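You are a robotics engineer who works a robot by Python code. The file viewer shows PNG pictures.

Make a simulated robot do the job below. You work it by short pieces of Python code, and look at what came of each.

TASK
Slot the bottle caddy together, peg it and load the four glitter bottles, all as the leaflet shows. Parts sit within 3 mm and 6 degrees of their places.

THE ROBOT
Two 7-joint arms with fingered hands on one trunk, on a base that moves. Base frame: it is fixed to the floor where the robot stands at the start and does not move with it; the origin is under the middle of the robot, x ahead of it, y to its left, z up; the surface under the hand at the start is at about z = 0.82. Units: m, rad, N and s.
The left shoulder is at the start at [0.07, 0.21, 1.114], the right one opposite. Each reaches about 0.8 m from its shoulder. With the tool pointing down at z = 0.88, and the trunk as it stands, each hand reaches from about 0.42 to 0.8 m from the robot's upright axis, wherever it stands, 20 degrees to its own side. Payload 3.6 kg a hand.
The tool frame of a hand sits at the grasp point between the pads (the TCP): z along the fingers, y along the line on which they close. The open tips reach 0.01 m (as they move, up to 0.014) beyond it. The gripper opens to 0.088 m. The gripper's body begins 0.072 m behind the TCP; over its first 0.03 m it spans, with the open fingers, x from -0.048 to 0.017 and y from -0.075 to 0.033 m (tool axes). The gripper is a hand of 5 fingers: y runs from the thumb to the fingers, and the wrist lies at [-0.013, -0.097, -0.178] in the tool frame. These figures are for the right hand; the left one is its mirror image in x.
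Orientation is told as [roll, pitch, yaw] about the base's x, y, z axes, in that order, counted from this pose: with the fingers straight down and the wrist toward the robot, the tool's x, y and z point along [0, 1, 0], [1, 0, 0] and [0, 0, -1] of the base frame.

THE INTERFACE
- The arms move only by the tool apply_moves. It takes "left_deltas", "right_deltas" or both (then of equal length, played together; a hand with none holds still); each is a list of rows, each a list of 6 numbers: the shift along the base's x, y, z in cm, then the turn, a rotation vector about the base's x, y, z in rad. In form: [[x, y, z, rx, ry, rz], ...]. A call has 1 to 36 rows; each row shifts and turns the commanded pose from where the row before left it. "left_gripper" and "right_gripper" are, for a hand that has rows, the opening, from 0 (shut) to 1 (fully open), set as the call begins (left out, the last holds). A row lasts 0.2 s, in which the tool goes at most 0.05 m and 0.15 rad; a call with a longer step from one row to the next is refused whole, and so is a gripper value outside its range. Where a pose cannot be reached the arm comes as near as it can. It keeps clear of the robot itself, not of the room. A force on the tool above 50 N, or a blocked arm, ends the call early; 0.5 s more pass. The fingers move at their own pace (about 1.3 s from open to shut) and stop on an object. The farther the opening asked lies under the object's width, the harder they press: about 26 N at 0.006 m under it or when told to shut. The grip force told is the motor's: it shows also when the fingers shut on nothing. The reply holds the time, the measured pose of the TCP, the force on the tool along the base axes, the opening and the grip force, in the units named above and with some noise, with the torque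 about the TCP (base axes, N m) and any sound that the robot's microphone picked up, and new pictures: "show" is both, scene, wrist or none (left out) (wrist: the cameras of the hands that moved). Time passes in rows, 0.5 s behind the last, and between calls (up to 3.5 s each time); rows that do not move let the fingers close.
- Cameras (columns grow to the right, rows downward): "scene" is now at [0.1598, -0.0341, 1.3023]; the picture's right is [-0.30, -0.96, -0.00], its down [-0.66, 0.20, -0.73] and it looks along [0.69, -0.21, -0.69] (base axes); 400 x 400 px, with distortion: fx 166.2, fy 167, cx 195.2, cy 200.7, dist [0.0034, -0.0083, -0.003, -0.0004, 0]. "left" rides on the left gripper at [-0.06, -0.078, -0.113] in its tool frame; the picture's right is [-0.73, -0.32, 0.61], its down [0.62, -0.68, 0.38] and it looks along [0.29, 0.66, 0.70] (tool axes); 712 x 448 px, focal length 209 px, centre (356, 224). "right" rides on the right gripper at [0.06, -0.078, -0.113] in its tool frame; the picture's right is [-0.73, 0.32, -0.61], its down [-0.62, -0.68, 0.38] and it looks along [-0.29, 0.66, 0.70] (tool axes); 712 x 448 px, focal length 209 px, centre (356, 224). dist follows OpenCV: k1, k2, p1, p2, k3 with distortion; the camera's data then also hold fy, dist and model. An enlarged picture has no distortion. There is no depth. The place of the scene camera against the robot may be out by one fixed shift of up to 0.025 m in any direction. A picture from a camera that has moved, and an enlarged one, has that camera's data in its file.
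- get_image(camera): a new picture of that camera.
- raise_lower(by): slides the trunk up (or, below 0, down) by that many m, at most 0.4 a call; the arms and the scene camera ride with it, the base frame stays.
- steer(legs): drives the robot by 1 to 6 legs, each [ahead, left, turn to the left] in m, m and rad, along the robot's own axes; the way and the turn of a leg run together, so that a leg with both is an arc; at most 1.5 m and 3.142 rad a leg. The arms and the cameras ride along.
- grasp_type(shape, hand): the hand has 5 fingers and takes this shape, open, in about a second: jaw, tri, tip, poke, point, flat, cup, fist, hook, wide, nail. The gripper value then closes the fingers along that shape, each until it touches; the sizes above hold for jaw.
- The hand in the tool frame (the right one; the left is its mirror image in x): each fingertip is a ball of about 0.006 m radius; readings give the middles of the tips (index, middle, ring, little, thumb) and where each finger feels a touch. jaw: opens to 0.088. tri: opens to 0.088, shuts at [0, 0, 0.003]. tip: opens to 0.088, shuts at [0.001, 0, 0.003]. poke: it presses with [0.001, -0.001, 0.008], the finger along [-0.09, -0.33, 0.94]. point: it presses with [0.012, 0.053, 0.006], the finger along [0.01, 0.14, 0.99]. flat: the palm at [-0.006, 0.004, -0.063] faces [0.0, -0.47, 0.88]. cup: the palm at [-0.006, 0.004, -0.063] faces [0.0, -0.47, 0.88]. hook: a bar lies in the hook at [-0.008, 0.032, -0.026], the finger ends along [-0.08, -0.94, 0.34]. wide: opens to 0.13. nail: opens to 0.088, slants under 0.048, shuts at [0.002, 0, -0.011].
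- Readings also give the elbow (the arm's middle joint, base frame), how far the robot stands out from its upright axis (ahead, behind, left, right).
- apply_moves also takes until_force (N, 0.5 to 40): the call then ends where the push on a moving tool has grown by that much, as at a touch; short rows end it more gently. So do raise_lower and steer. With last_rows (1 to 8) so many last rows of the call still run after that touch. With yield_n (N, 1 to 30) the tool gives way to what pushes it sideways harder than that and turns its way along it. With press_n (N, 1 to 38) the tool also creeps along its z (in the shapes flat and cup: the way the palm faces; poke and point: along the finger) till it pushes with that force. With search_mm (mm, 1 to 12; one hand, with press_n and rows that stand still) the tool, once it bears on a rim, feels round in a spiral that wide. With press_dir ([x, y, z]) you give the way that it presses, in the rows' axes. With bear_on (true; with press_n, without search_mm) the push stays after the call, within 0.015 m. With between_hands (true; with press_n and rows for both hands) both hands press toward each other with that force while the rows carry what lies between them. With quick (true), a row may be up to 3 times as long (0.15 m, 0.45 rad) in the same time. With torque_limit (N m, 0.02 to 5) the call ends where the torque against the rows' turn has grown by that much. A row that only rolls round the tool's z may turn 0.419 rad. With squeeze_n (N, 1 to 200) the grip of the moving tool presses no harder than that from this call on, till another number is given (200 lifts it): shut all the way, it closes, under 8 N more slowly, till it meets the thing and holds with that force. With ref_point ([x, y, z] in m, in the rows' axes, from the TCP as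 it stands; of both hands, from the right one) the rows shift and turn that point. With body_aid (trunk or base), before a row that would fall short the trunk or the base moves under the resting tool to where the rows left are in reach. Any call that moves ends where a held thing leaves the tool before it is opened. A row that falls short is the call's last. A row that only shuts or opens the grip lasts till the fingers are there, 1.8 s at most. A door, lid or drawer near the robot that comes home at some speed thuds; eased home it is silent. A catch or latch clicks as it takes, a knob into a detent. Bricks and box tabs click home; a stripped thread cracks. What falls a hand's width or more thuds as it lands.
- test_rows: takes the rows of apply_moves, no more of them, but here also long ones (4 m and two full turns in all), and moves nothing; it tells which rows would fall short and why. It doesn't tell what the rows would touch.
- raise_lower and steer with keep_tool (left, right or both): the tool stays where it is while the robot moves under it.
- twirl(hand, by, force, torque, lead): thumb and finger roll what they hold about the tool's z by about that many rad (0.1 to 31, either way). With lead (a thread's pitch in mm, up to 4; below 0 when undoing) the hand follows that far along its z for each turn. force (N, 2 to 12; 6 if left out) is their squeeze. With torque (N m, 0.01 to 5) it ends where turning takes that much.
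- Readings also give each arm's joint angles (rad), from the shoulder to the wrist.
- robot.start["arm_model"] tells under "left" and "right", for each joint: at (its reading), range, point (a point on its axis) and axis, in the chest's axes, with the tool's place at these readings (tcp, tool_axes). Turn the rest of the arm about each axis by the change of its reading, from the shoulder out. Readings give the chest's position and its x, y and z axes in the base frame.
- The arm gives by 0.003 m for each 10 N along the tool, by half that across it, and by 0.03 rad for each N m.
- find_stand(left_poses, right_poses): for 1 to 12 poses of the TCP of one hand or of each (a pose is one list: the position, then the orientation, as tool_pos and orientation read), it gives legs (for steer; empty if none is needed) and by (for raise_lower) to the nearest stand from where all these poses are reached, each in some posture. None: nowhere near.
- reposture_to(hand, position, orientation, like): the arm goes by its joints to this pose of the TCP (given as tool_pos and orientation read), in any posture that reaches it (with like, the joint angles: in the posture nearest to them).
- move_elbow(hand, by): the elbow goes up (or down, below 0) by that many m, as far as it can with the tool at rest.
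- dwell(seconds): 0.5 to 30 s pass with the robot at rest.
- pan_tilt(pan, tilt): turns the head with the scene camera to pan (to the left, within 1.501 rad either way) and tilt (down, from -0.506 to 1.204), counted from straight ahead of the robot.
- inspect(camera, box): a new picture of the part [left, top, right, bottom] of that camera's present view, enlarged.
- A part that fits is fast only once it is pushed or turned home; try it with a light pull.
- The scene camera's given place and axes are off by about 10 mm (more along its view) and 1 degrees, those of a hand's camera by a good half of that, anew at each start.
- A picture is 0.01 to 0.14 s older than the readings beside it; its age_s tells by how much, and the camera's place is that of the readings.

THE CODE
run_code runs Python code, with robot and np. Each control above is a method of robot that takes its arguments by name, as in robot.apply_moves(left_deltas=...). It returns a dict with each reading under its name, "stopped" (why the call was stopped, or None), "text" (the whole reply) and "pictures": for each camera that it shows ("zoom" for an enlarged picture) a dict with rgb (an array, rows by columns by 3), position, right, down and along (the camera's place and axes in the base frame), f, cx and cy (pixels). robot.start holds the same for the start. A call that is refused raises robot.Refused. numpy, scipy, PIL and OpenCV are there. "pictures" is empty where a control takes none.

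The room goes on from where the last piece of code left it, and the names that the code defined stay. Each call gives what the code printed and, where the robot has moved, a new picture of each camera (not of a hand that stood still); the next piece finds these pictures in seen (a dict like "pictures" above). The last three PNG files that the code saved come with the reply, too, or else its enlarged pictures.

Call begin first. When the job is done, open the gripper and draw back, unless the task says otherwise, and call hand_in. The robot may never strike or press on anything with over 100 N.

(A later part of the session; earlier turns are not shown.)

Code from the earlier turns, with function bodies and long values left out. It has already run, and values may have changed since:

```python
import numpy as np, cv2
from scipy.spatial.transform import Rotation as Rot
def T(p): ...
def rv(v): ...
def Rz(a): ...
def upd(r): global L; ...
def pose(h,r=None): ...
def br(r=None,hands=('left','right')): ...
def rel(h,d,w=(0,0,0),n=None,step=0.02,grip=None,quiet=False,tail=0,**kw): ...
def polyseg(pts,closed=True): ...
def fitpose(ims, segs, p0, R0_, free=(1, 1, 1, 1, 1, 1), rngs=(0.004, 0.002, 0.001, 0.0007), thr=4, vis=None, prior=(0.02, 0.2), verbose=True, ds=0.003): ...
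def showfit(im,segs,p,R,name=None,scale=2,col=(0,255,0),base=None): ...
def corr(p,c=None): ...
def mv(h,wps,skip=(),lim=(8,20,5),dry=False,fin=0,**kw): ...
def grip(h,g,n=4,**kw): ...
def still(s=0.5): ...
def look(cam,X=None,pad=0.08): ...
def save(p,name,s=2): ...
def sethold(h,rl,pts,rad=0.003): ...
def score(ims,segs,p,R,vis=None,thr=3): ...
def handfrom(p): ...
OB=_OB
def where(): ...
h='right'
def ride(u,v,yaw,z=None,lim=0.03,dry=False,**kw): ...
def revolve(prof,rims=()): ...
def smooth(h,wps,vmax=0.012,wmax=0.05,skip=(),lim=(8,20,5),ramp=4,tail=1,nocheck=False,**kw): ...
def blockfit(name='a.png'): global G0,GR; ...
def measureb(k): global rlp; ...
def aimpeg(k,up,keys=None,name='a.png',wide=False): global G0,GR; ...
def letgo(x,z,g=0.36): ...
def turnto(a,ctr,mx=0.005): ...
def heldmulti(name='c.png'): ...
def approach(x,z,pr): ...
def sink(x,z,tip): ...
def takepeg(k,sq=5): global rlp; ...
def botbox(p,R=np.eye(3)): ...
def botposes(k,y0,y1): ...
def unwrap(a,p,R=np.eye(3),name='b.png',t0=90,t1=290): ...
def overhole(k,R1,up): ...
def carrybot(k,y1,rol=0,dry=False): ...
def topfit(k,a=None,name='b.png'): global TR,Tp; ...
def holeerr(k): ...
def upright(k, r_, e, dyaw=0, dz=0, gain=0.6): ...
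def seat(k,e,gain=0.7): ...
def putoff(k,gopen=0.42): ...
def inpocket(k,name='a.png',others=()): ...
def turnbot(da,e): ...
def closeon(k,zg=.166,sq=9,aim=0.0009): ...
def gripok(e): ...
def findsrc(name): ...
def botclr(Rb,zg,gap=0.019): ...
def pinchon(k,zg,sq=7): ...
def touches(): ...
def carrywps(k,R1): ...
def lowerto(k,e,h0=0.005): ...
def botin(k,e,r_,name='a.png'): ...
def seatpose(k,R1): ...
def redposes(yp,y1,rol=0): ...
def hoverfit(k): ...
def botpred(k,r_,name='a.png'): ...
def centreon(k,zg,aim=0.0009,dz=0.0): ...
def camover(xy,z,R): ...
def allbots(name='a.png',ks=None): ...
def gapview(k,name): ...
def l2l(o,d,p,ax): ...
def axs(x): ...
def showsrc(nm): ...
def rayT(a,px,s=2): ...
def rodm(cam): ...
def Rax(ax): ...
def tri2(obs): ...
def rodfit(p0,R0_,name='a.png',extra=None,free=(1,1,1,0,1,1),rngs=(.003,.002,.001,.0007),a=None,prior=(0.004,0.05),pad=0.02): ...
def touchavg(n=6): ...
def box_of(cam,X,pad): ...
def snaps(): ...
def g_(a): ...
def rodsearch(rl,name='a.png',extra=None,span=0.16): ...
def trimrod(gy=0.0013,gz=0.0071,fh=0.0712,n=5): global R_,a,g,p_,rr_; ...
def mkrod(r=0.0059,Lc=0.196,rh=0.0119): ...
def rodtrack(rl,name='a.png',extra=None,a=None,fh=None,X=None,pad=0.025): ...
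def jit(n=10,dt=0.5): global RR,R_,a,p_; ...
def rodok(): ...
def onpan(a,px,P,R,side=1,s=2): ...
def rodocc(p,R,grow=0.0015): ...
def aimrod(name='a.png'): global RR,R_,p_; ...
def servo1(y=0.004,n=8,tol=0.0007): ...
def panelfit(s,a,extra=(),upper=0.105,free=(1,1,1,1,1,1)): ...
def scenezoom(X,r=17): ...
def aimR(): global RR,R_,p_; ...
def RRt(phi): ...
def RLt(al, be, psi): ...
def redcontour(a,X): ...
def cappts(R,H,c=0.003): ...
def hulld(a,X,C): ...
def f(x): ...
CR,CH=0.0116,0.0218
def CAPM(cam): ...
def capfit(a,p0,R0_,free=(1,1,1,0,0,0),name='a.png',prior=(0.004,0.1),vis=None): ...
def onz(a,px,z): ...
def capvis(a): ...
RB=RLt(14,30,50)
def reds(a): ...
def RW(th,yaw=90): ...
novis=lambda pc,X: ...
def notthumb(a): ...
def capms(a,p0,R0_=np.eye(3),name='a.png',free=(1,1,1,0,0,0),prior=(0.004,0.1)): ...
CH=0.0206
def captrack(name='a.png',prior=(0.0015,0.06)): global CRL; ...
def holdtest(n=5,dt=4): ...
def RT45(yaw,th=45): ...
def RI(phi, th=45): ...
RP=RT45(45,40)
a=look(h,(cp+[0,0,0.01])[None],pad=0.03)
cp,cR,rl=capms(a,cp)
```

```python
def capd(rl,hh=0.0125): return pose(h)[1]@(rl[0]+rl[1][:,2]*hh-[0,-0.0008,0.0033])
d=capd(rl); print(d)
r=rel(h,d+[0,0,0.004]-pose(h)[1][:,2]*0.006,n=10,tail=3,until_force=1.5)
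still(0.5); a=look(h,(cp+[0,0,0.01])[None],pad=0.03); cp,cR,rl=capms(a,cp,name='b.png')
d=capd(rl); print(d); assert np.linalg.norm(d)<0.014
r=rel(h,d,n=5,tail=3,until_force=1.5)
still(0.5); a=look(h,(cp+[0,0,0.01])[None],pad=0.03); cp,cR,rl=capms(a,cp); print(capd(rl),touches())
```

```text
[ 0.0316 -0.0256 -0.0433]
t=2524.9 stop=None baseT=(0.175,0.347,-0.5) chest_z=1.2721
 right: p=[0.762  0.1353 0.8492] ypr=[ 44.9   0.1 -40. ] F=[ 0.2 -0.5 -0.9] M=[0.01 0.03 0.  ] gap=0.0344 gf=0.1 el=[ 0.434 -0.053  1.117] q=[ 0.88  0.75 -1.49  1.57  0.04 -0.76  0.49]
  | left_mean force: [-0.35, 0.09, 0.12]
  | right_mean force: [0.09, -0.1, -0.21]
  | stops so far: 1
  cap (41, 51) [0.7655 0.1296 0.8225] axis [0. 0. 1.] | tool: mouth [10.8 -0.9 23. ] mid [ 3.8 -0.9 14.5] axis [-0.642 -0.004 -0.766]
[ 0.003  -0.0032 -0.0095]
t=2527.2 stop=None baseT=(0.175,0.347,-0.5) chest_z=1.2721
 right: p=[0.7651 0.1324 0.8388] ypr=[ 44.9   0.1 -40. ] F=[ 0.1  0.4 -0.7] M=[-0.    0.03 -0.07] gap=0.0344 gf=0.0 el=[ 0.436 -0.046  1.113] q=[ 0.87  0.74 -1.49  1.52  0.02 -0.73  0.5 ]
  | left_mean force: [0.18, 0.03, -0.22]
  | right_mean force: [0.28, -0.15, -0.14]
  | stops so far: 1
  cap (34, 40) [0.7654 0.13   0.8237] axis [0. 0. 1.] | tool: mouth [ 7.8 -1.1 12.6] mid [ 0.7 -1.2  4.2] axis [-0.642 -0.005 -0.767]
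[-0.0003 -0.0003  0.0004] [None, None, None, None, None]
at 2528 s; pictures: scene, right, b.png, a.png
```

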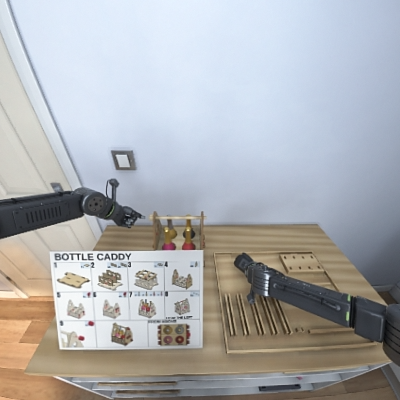

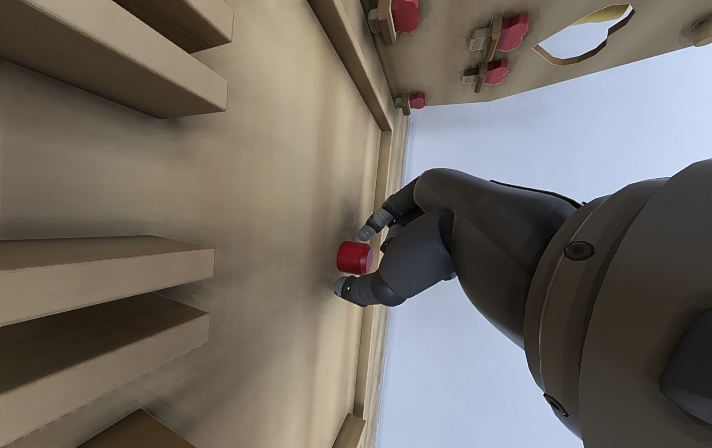

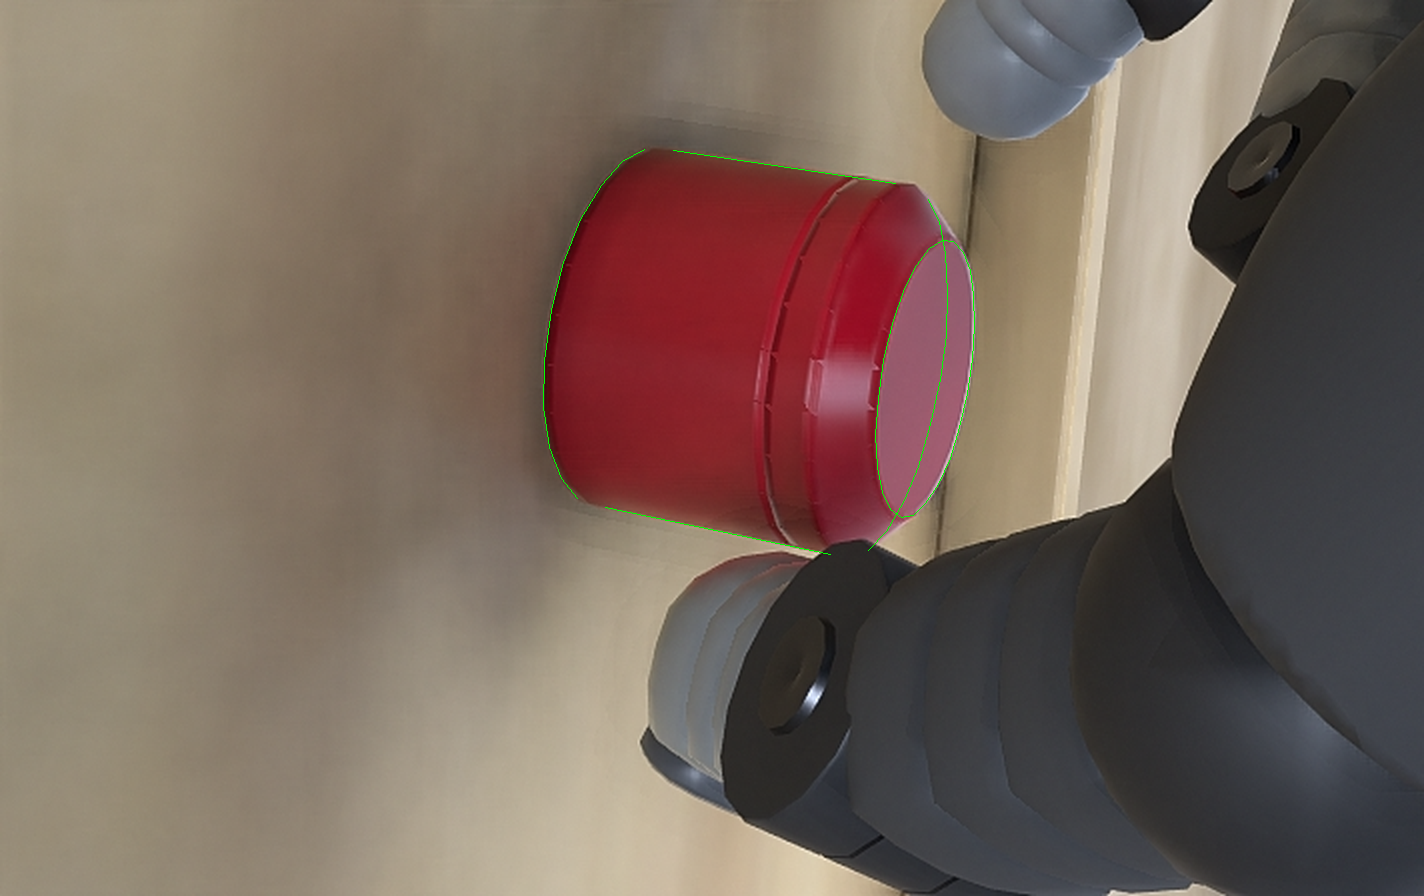

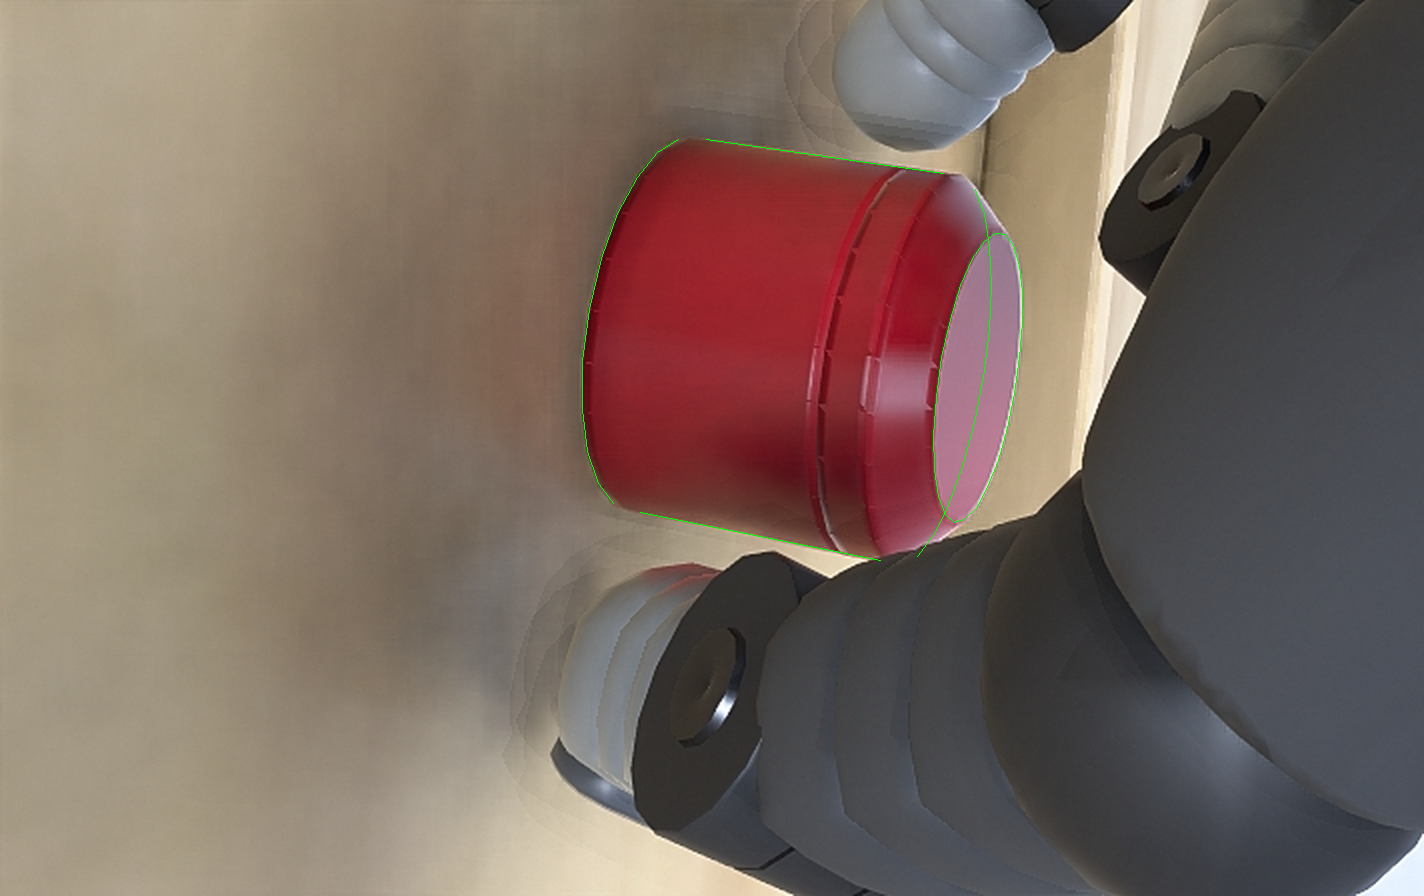

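```python
r=grip(h,0.0,n=9,squeeze_n=2)
CRL=rl
touchavg(4); _=captrack(None)
r=rel(h,[0,0,0.006],n=5,tail=2,quiet=True)
holdtest(2,2)
_=captrack(); CRL=_[2]; OB.pop('cap',None); sethold(h,CRL,cappts(CR,CH)[::6],0.001)
RIN=RI(15,40)
w1=(np.array([0.775,0.15,0.89]),RP); w2=(np.array([0.80,0.19,0.97]),RIN); w3=(np.array([0.832,0.25,1.047]),RIN)
print(np.degrees(np.linalg.norm(Rot.from_matrix(RIN@RP.T).as_rotvec())))
for k in(1,2,3): mv(h,[w1,w2,w3][:k],dry=True)
```

```text
t=2530.3 stop=None baseT=(0.175,0.347,-0.5) chest_z=1.2721
 right: p=[0.7652 0.1323 0.8388] ypr=[ 44.9   0.1 -40. ] F=[ 0.4  0.9 -0.2] M=[ 0.02 -0.01  0.  ] gap=0.018 gf=2.2 el=[ 0.433 -0.047  1.113] q=[ 0.87  0.74 -1.49  1.52  0.02 -0.73  0.5 ]
  | left_mean force: [0.15, 0.01, 0.02]
  | right_mean force: [-0.03, 0.04, -0.05]
  | right_touch: [[0.0, 0.0091, 0.0031], -, -, -, [-0.0001, -0.0141, 0.0012]]
  | stops so far: 1
  finger 0 touch [-0.2  8.7  3. ] tip [-0.3 12.6  3. ]
  finger 1 touch [nan nan nan] tip [ -7.   -2.6 -42.3]
  finger 4 touch [ -0.  -14.3   1.8] tip [ -0.3 -19.1   2.8]
  F [-0.   -0.06 -0.2 ] gap 0.018 gf 2.4
  cap (23, 26) [0.7635 0.1284 0.8244] axis [-0.02 -0.    1.  ] | tool: mouth [ 7.7 -3.5 11.9] mid [ 0.7 -3.8  3.3] axis [-0.631 -0.019 -0.775]
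 t 2535.8 tips [-0.3 12.6  3. ] [ -0.3 -19.1   2.8] gf 2.4
  cap (24, 26) [0.7641 0.1274 0.8305] axis [-0.011  0.     1.   ] | tool: mouth [ 7.7 -3.5 12. ] mid [ 0.7 -3.6  3.6] axis [-0.636 -0.012 -0.771]
 t 2537.8 tips [-0.3 12.6  3. ] [ -0.3 -19.1   2.8] gf 2.1
  cap (24, 26) [0.7641 0.1274 0.8305] axis [-0.012 -0.     1.   ] | tool: mouth [ 7.7 -3.5 12. ] mid [ 0.7 -3.6  3.5] axis [-0.636 -0.013 -0.771]
  cap (24, 26) [0.7641 0.1274 0.8305] axis [-0.013  0.     1.   ] | tool: mouth [ 7.7 -3.5 12. ] mid [ 0.7 -3.7  3.5] axis [-0.636 -0.013 -0.772]
104.47751218592991
check {'hand': (11, 'tray', 23), 'arm': (123, 'leaf'), 'held': (8, 'tray'), 'margin': 0.59, 'err': 0.0002, 'q': array([ 0.97,  0.75, -1.49,  1.63,  0.15, -0.83,  0.42])} 
check {'hand': (11, 'tray', 23), 'arm': (123, 'leaf'), 'held': (8, 'tray'), 'margin': 0.59, 'err': 0.0002, 'q': array([ 0.95,  0.71, -1.06,  1.21,  1.7 , -0.78,  0.54])} 
check {'hand': (11, 'tray', 23), 'arm': (123, 'leaf'), 'held': (8, 'tray'), 'margin': 0.55, 'err': 0.0002, 'q': array([ 1.14,  0.59, -1.11,  1.18,  1.6 , -0.86,  0.76])}
at 2538 s; pictures: scene, right, a.png
```

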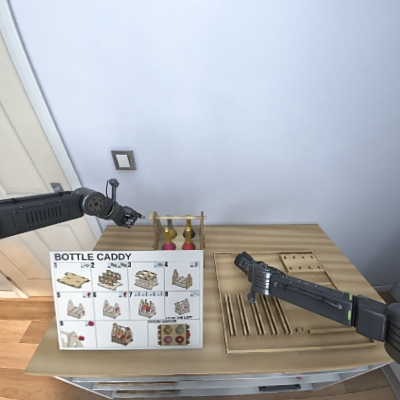

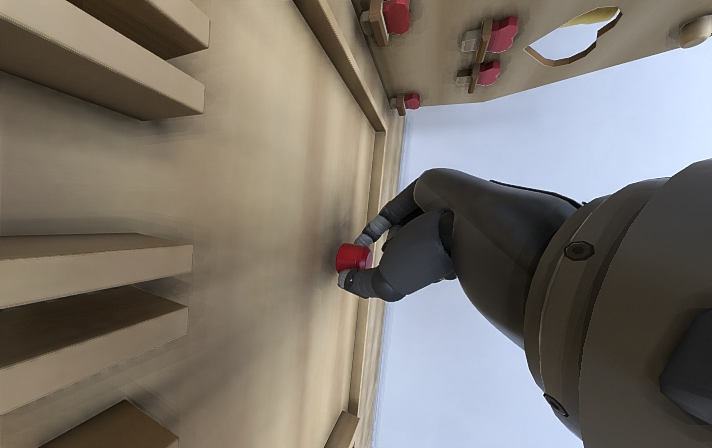

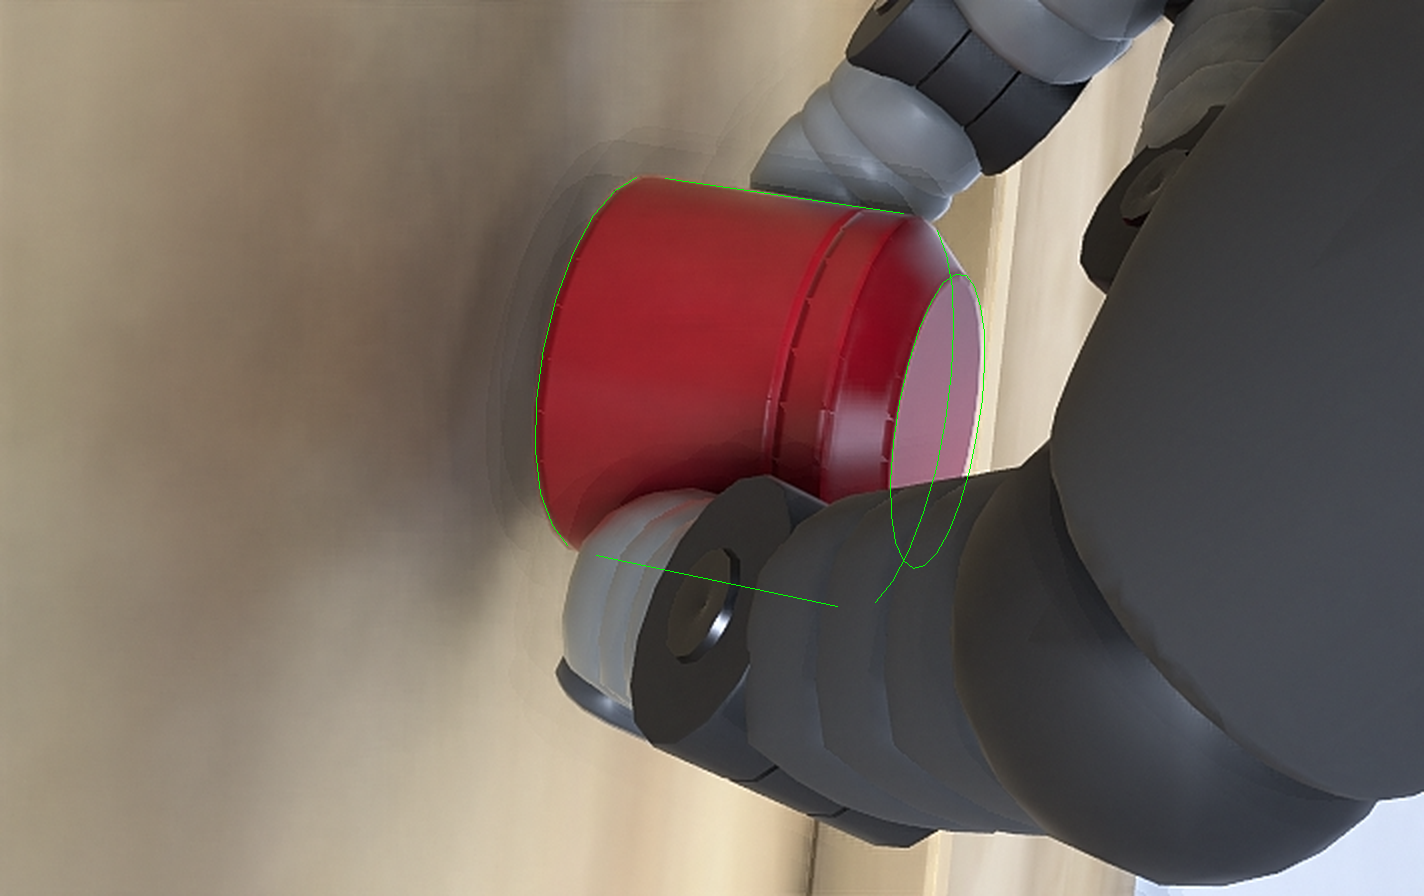

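```python
smooth(h,(np.array([0.77,0.135,0.872]),RP),vmax=0.006,lim=(3,20,0))
w=Rot.from_matrix(RIN@RP.T).as_rotvec()
smooth(h,(np.array([0.775,0.14,0.878]),rv(w/2)@RP),wmax=0.05); print(touches()); captrack(None)
smooth(h,(np.array([0.78,0.15,0.885]),RIN),wmax=0.05); print(touches()); br(None,h)
holdtest(2,3); _=captrack()
```

```text
check {'hand': (11, 'tray', 23), 'arm': (125, 'tray'), 'held': (8, 'tray'), 'margin': 0.64, 'err': 0.0002, 'q': array([ 0.93,  0.77, -1.49,  1.6 ,  0.11, -0.78,  0.44])} 
check {'hand': (30, 'tray', 23), 'arm': (140, 'leaf'), 'held': (25, 'tray'), 'margin': 0.64, 'err': 0.0, 'q': array([ 1.  ,  0.79, -1.39,  1.38,  1.07, -0.59,  0.4 ])} 
[[-0.0006, 0.0089, 0.0025], None, None, None, [0.0, -0.0143, 0.0018]]
  cap (24, 26) [0.7701 0.1488 0.8659] axis [ 0.214 -0.689  0.693] | tool: mouth [ 7.8 -3.6 12. ] mid [ 0.7 -3.7  3.6] axis [-0.642 -0.004 -0.766]
check {'hand': (35, 'tray', 39), 'arm': (131, 'block'), 'held': (27, 'tray'), 'margin': 0.71, 'err': 0.0002, 'q': array([ 0.84,  0.69, -1.09,  1.02,  1.94, -0.71,  0.18])} 
[[0.0004, 0.0096, 0.0028], None, None, None, [-0.0003, -0.0137, 0.0018]]
t=2549.3 stop=None baseT=(0.175,0.347,-0.5) chest_z=1.2696
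 right: p=[0.7798 0.1508 0.8835] ypr=[-0.1 15.2 49.9] F=[ 0.2 -0.5  0.3] M=[-0.02 -0.01 -0.01] gap=0.018 gf=1.8 el=[ 0.439 -0.042  1.11 ] q=[ 0.84  0.7  -1.09  1.03  1.93 -0.7   0.2 ]
  | right_touch: [[0.0004, 0.0096, 0.0028], -, -, -, [-0.0003, -0.0137, 0.0018]]
  | stops so far: 1
 t 2552.3 tips [-0.3 12.6  3. ] [ -0.3 -19.1   2.8] gf 2.1
  cap (24, 26) [0.7765 0.1652 0.8844] axis [-0.014 -1.     0.001] | tool: mouth [ 7.8 -3.6 11.9] mid [ 0.7 -3.8  3.5] axis [-0.644 -0.012 -0.765]
 t 2555.3 tips [-0.3 12.6  3. ] [ -0.3 -19.1   2.8] gf 1.4
  cap (24, 26) [0.7765 0.1652 0.8844] axis [-0.014 -1.     0.001] | tool: mouth [ 7.8 -3.6 11.9] mid [ 0.7 -3.8  3.5] axis [-0.644 -0.012 -0.765]
  cap (24, 26) [0.7765 0.1651 0.8846] axis [-0.012 -1.    -0.   ] | tool: mouth [ 7.9 -3.8 11.8] mid [ 0.8 -3.9  3.4] axis [-0.644 -0.009 -0.765]
at 2555 s; pictures: scene, right, a.png
```

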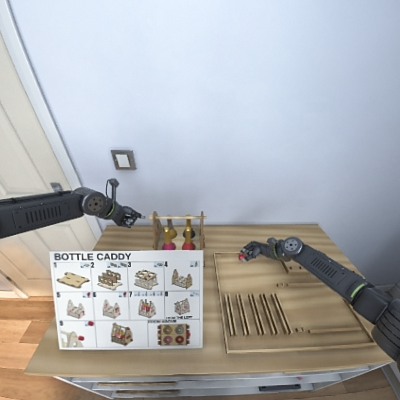

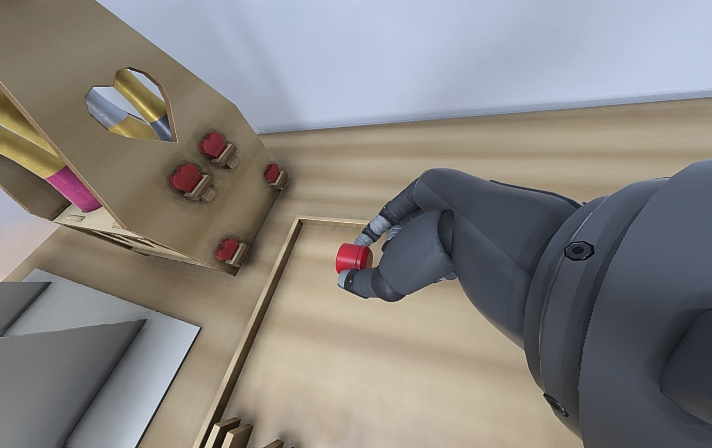

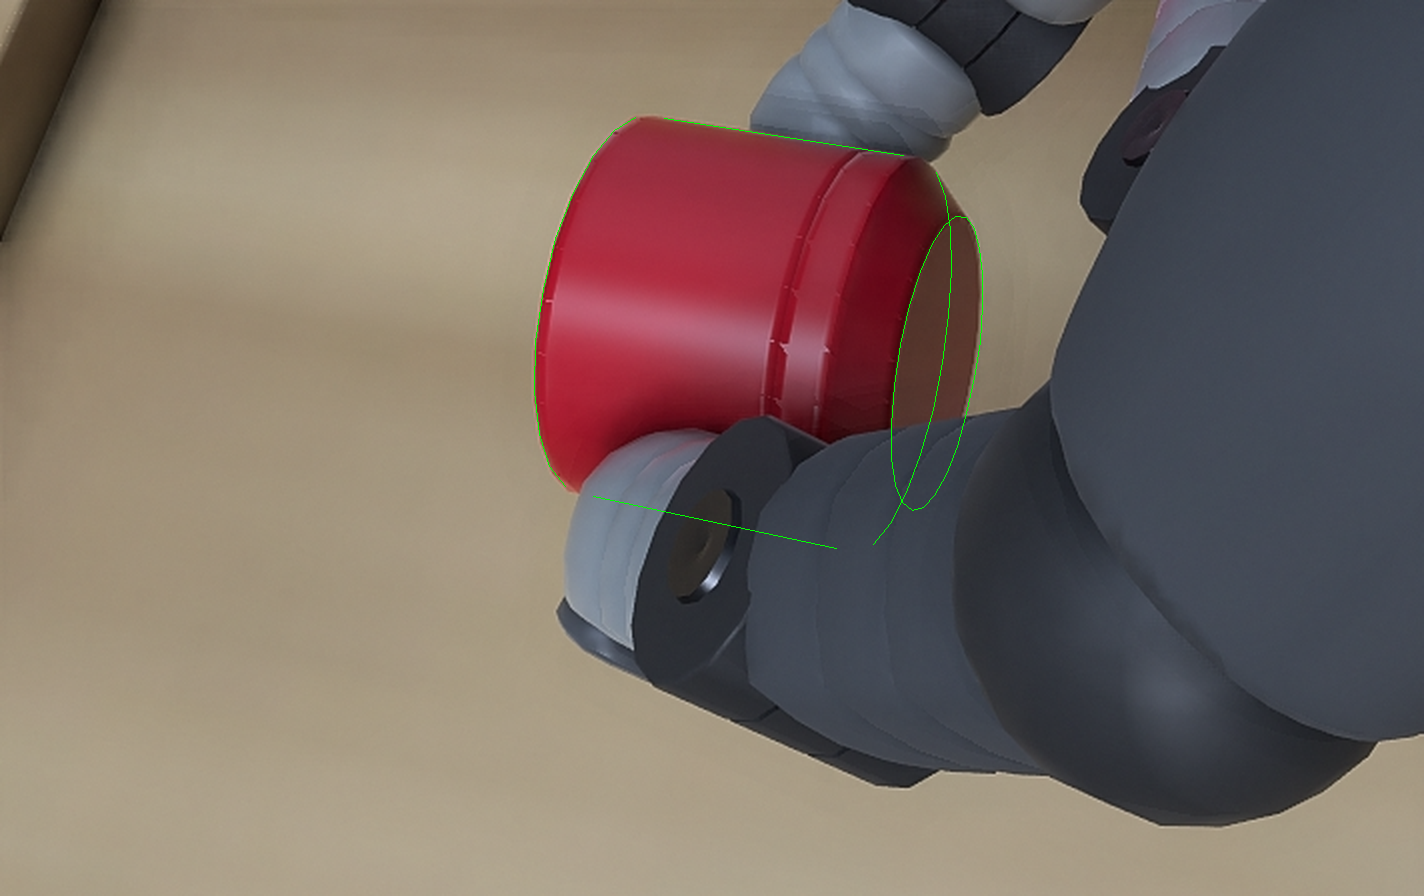

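```python
save(scenezoom(_[0],r=8),'c.png')
RIN=Rz(1.5)@RI(15,40)
tgt=np.array([0.8322,0.277,1.047])-RIN@CRL[0]
smooth(h,[(np.array([0.81,0.20,1.0]),RIN),(tgt,RIN)],vmax=0.009)
br(None,h); still(0.5)
cp,cR,rl,a=captrack(None)
a=look(h,np.array([[0.832,0.26,1.047],[0.832,0.325,1.047]]),pad=0.018); save(a,'a.png')
b=scenezoom(np.array([0.832,0.295,1.047]),r=12); save(b,'b.png')
```

```text
check {'hand': (26, 'rod', 39), 'arm': (139, 'block'), 'held': (22, 'rod'), 'margin': 0.59, 'err': 0.0001, 'q': array([ 1.22,  0.56, -1.23,  1.13,  1.71, -0.82,  0.72])} 
t=2562.9 stop=None baseT=(0.175,0.347,-0.5) chest_z=1.2718
 right: p=[0.8352 0.2648 1.0497] ypr=[ 1.2 15.  50.2] F=[ 0.5  0.2 -0.6] M=[-0.02 -0.05  0.  ] gap=0.018 gf=1.6 el=[ 0.501 -0.002  1.187] q=[ 1.22  0.57 -1.24  1.15  1.7  -0.81  0.73]
  | right_touch: [[0.0003, 0.0093, 0.003], -, -, -, [-0.0002, -0.014, 0.0013]]
  | stops so far: 1
  cap (22, 26) [0.8321 0.2793 1.0488] axis [ 0.013 -1.    -0.017] | tool: mouth [ 7.9 -3.6 12. ] mid [ 0.8 -3.6  3.7] axis [-0.654 -0.004 -0.756]
at 2564 s; pictures: scene, right, c.png, a.png, b.png
```

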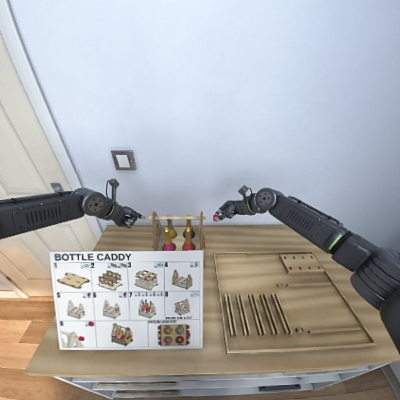

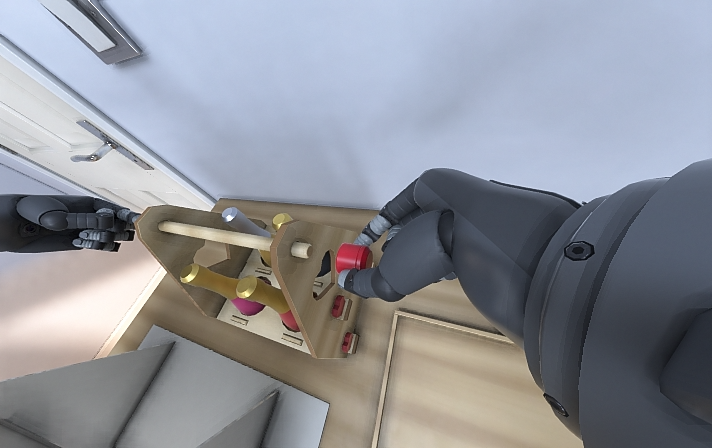

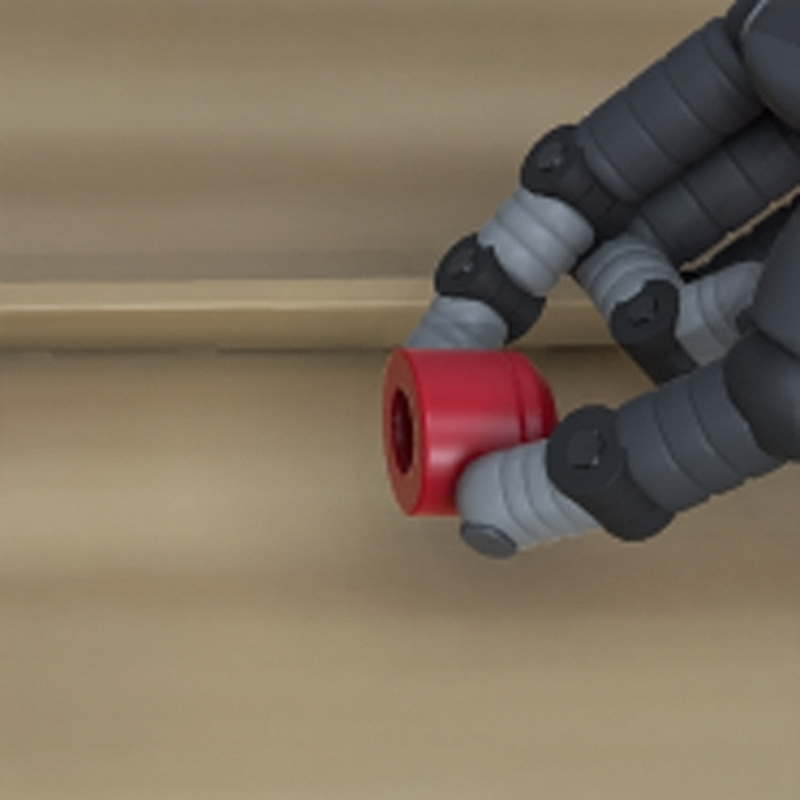

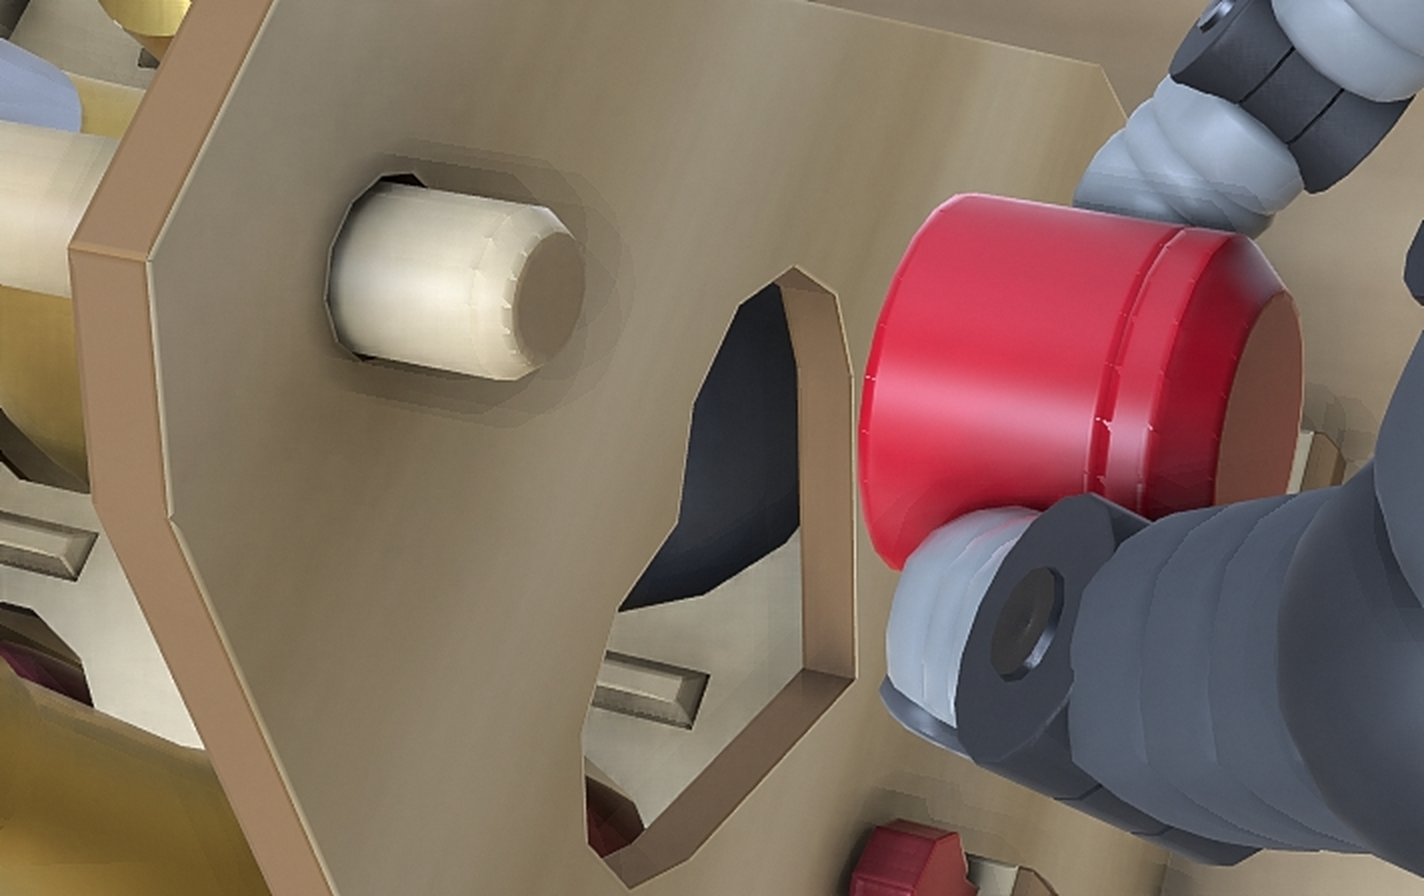

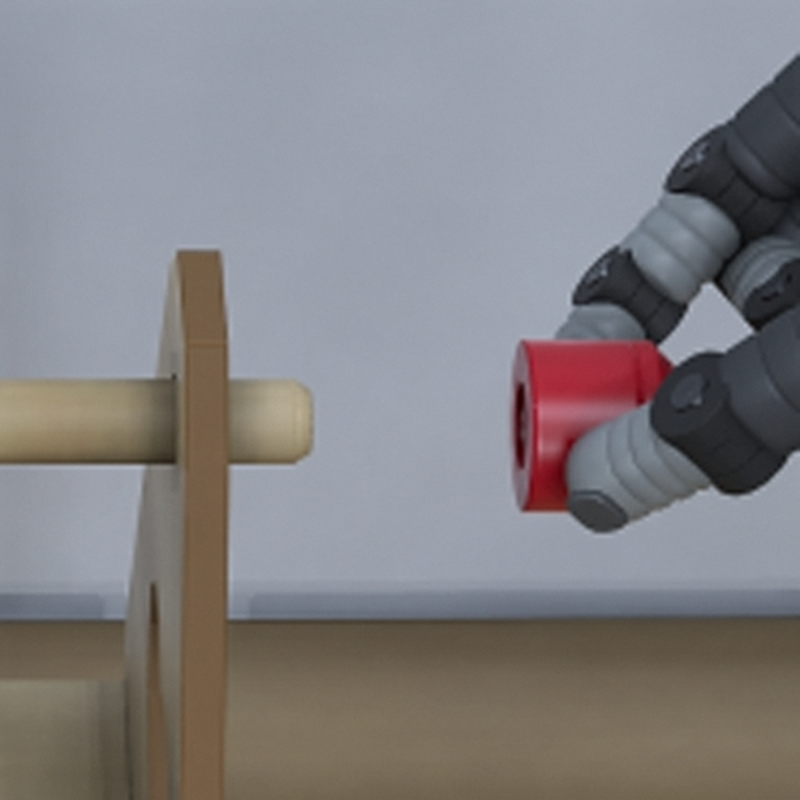

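```python
def TIPM(cam):  # z from the rod's end face toward the panel is negative
    out=revolve([(0.0059,-0.0105),(0.0059,-0.002)])(cam)
    if cam[2]>0.02: out+=polyseg([[0.0044*np.cos(a),0.0044*np.sin(a),0] for a in np.linspace(0,2*np.pi,19)],False)
    return out
AX=np.array([0.016,-1,0.]); AX/=np.linalg.norm(AX); RAX=Rot.align_vectors([AX],[[0,0,1.]])[0].as_matrix()
TP=np.array([0.8322,0.308,1.047])
def edgefit(a,M,p0,R,vis=None,thr=3):
    best=None; o=T(corr(a)['position']); n=np.cross(AX,p0-o); n/=np.linalg.norm(n)
    for t in(0,.002,-.002,.004,-.004,.006,-.006):
      for s_ in(0,.003,-.003):
        p,_=fitpose([a],M,p0+n*t+AX*s_,R,free=(1,1,1,0,0,0),vis=vis,thr=thr,ds=0.0006,rngs=(.002,.001,.0006),prior=(0.003,0.1),verbose=False); sc=score([a],M,p,R,vis or novis,thr); q=sc[0]/max(sc[1],1)
        if best is None or q>best[0]+0.02: best=(q,sc,p)
        if q>0.88: return p,sc
    return best[2],best[1]
def CAPS(cam): return revolve([(CR,0.001),(CR,0.0071)])(cam)+polyseg([[CR*np.cos(t),CR*np.sin(t),0] for t in np.linspace(-1.3,0.4,8)+np.arctan2(cam[1],cam[0])],False)[:0]
def aimcap():
    global TP,TPS
    cp,cR,rl,_=captrack(None)
    a=look(h,np.array([cp+cR[:,2]*0.02,TP-AX*0.015]),pad=0.016); hp_,hR_=handfrom(a)
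    cp,cR,rl=capms(a,hp_+hR_@rl[0],hR_@rl[1],free=(1,1,1,1,1,1),name=None,prior=(0.0015,0.03))
    tp,sc=edgefit(a,TIPM,TP,RAX); showfit(a,CAPM,cp,cR,'a.png',base=showfit(a,TIPM,tp,RAX,'a.png'))
    b=scenezoom(np.array([0.832,0.300,1.047]),r=12)
    tps,scs=edgefit(b,TIPM,globals().get('TPS',TP),RAX); cps,scc=edgefit(b,CAPS,cp+tps-tp,cR); TPS=tps
    showfit(b,CAPS,cps,cR,'b.png',base=showfit(b,TIPM,tps,RAX,'b.png'))
    A=[];y=[]
    for im,t_,c_ in((a,tp,cp),(b,tps,cps+cR[:,2]*0.002)):
        o=T(corr(im)['position']); n=np.cross(AX,t_-o); n/=np.linalg.norm(n); A.append(n[[0,2]]); y.append(n@(c_-o))
    off=np.linalg.solve(np.array(A),np.array(y))
    print(' tip',tp.round(4),sc,scs,scc,'n',np.round(A,2).tolist(),'y',(np.array(y)*1000).round(2),'cap - rod (u,z) mm',(off*1000).round(2),'gap',round((cp-tp)@AX*1000,1),'| hand-only',((cp-tp-AX*((cp-tp)@AX))*1000).round(1)); TP=tp
    return off,(cp-tp)@AX
r=rel('left',[0,-0.0165,-0.0005],n=17,tail=2,until_force=0.7)
off,gp=aimcap()
save(scenezoom(np.array([0.83,0.53,1.05]),r=14),'c.png')
```

```text
t=2567.7 stop=None baseT=(0.175,0.347,-0.5) chest_z=1.2718
 left: p=[0.8273 0.5233 1.0486] ypr=[ 44.7  41.7 -48.5] F=[0.1 0.6 0. ] M=[ 0.   -0.01 -0.01] gap=0.0 gf=0.0 el=[0.477 0.758 1.284] q=[ 1.68  0.79 -1.99  1.42  1.74 -0.6   1.91]
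  | left_mean force: [0.3, 0.12, -0.18]
  | left_touch: [[-0.0036, -0.0022, 0.0065], -, -, -, -]
  | right_mean force: [0.03, 0.32, 0.02]
  | right_touch: [[-0.0002, 0.0092, 0.0034], -, -, -, [0.0005, -0.0133, 0.0019]]
  | stops so far: 1
  cap (24, 26) [0.8322 0.2793 1.0488] axis [ 0.014 -1.    -0.018] | tool: mouth [ 7.9 -3.5 12.1] mid [ 0.7 -3.5  3.8] axis [-0.654 -0.002 -0.756]
  cap (23, 26) [0.8322 0.2794 1.0487] axis [ 0.017 -1.    -0.021] | tool: mouth [ 7.9 -3.5 12.1] mid [ 0.7 -3.5  3.8] axis [-0.656  0.002 -0.755]
 tip [0.8333 0.3057 1.0466] (22, 22) (4, 4) (2, 2) n [[0.94, 0.33], [0.66, 0.75]] y [-0.7  -0.56] cap - rod (u,z) mm [-0.7  -0.14] gap 26.3 | hand-only [-1.5 -0.   2.1]
at 2568 s; pictures: scene, left, a.png, b.png, c.png
```

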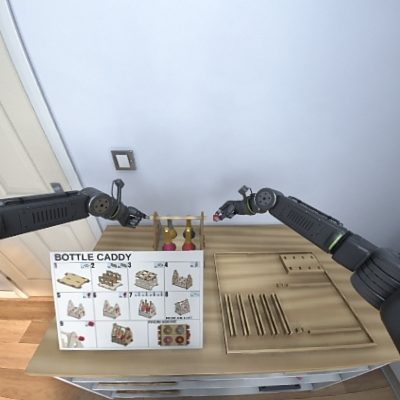

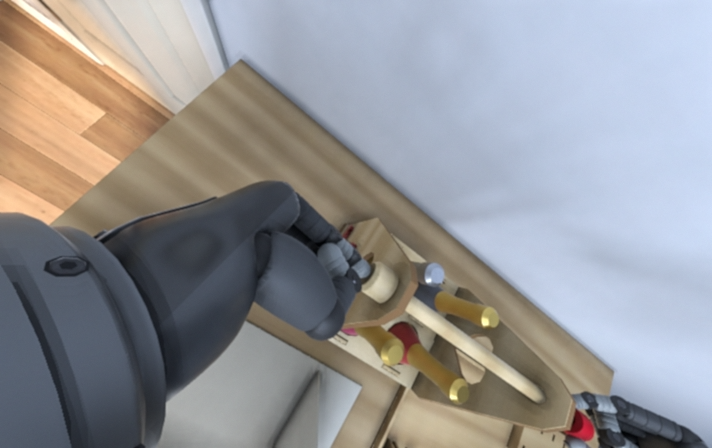

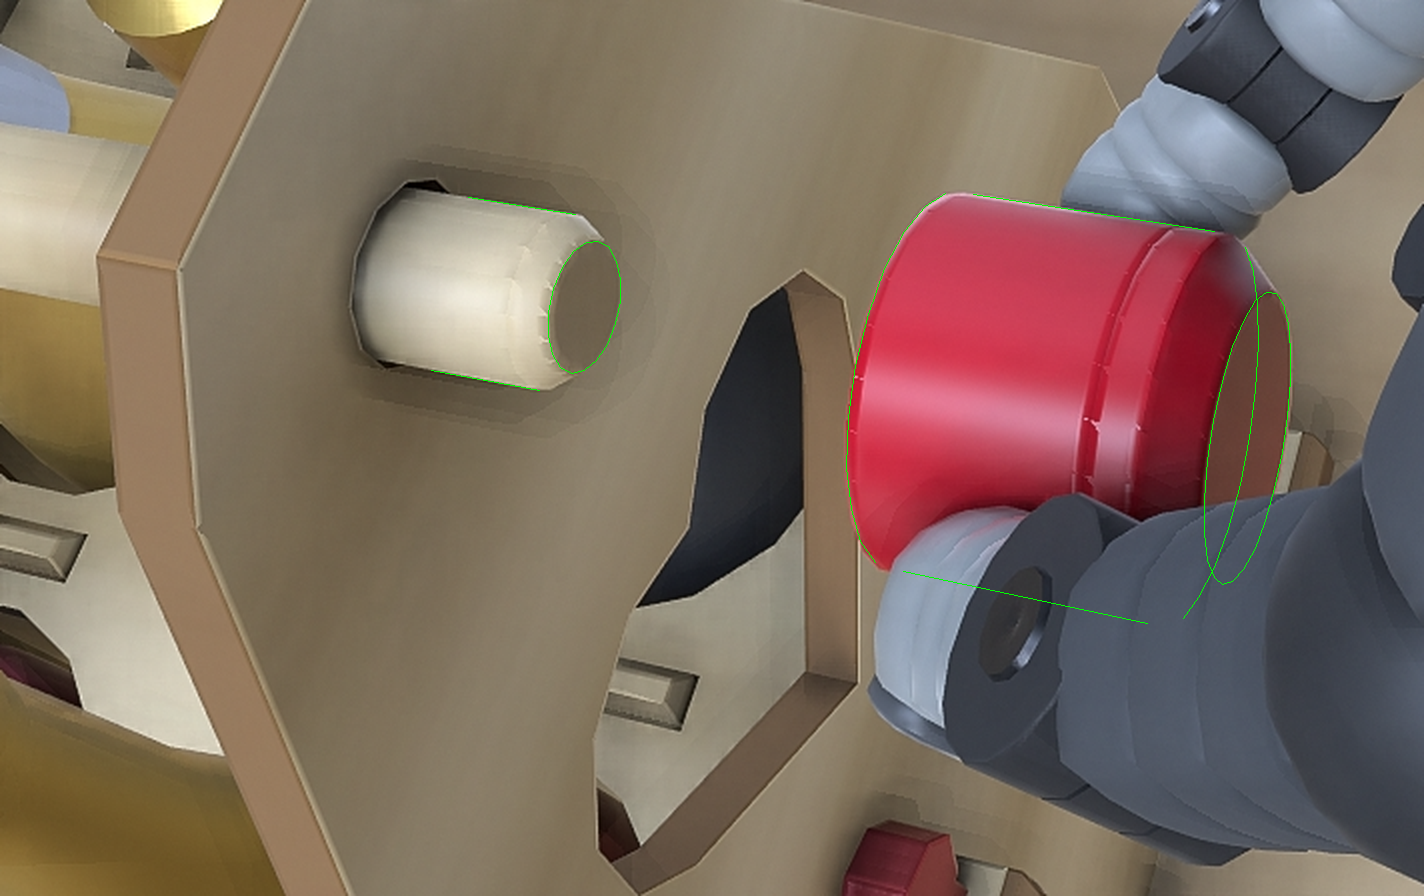

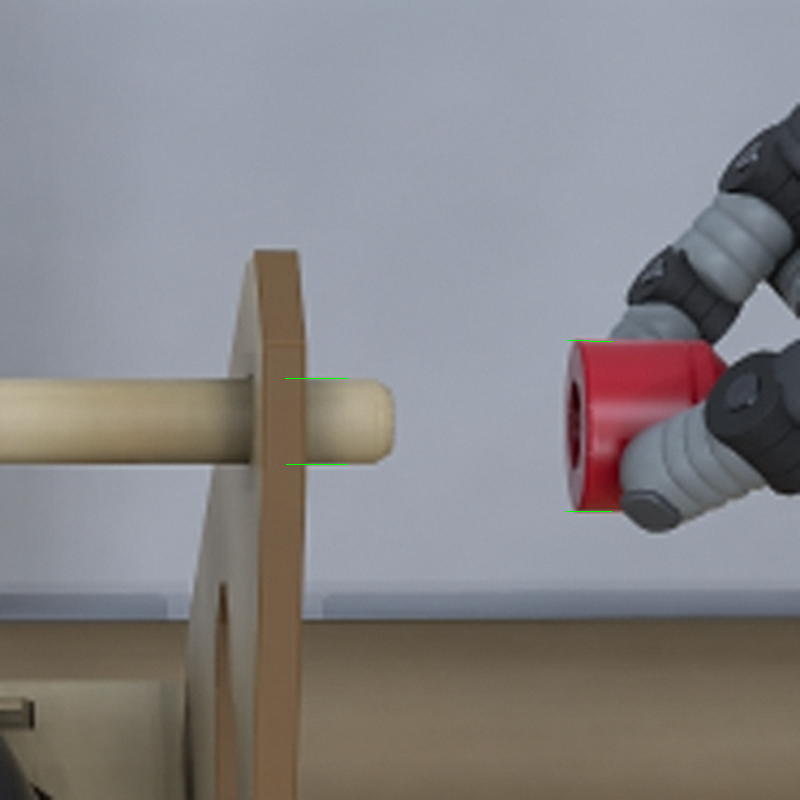

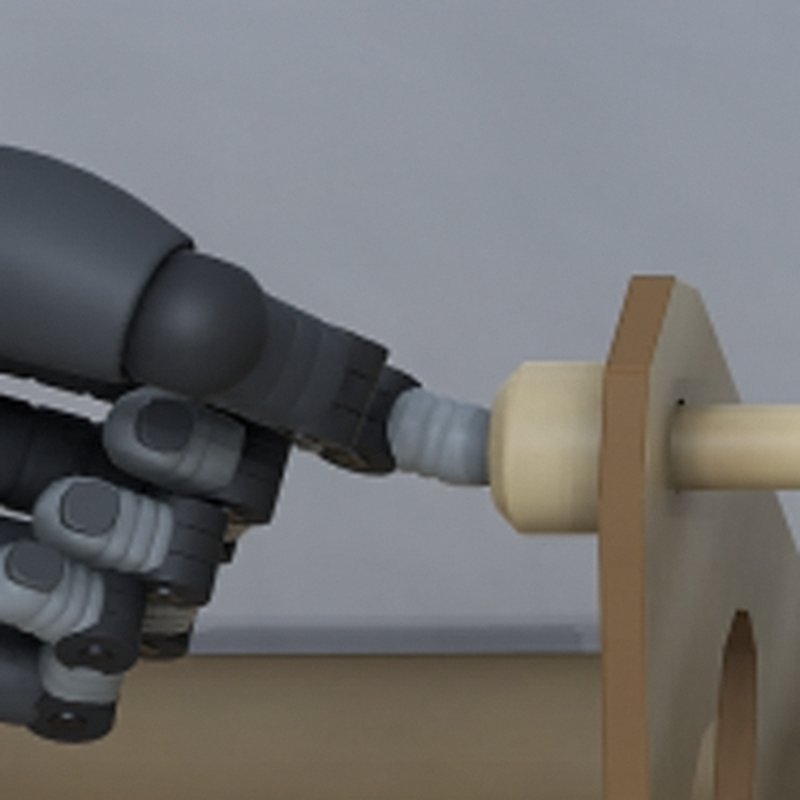

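```python
r=rel(h,-AX*(gp-0.004)+[-off[0],0,-off[1]],n=12,tail=3,until_force=1.2)
still(0.5); off,gp=aimcap()
```

```text
t=2570.8 stop=None baseT=(0.175,0.347,-0.5) chest_z=1.2718
 right: p=[0.8363 0.2862 1.051 ] ypr=[ 1.2 15.  50.2] F=[ 0.4 -0.4 -0.5] M=[ 0.03 -0.01 -0.04] gap=0.018 gf=2.1 el=[0.51  0.005 1.186] q=[ 1.23  0.53 -1.25  1.15  1.66 -0.79  0.79]
  | left_mean force: [0.17, 0.35, 0.11]
  | right_mean force: [-0.2, -0.14, 0.21]
  | right_touch: [[0.0009, 0.0092, 0.0028], -, -, -, [-0.0002, -0.013, 0.0024]]
  | stops so far: 1
  cap (24, 26) [0.8324 0.3006 1.0499] axis [ 0.017 -1.    -0.014] | tool: mouth [ 8.  -3.7 11.9] mid [ 0.8 -3.7  3.6] axis [-0.651 -0.001 -0.759]
  cap (24, 26) [0.8324 0.3006 1.0499] axis [ 0.017 -1.    -0.017] | tool: mouth [ 8.  -3.7 11.9] mid [ 0.8 -3.7  3.6] axis [-0.653 -0.    -0.757]
 tip [0.8334 0.3084 1.0466] (11, 22) (4, 4) (2, 2) n [[0.95, 0.32], [0.66, 0.75]] y [-0.03  0.07] cap - rod (u,z) mm [-0.09  0.17] gap 7.8 | hand-only [-1.2 -0.   3.4]
at 2571 s; pictures: scene, right, a.png, b.png
```

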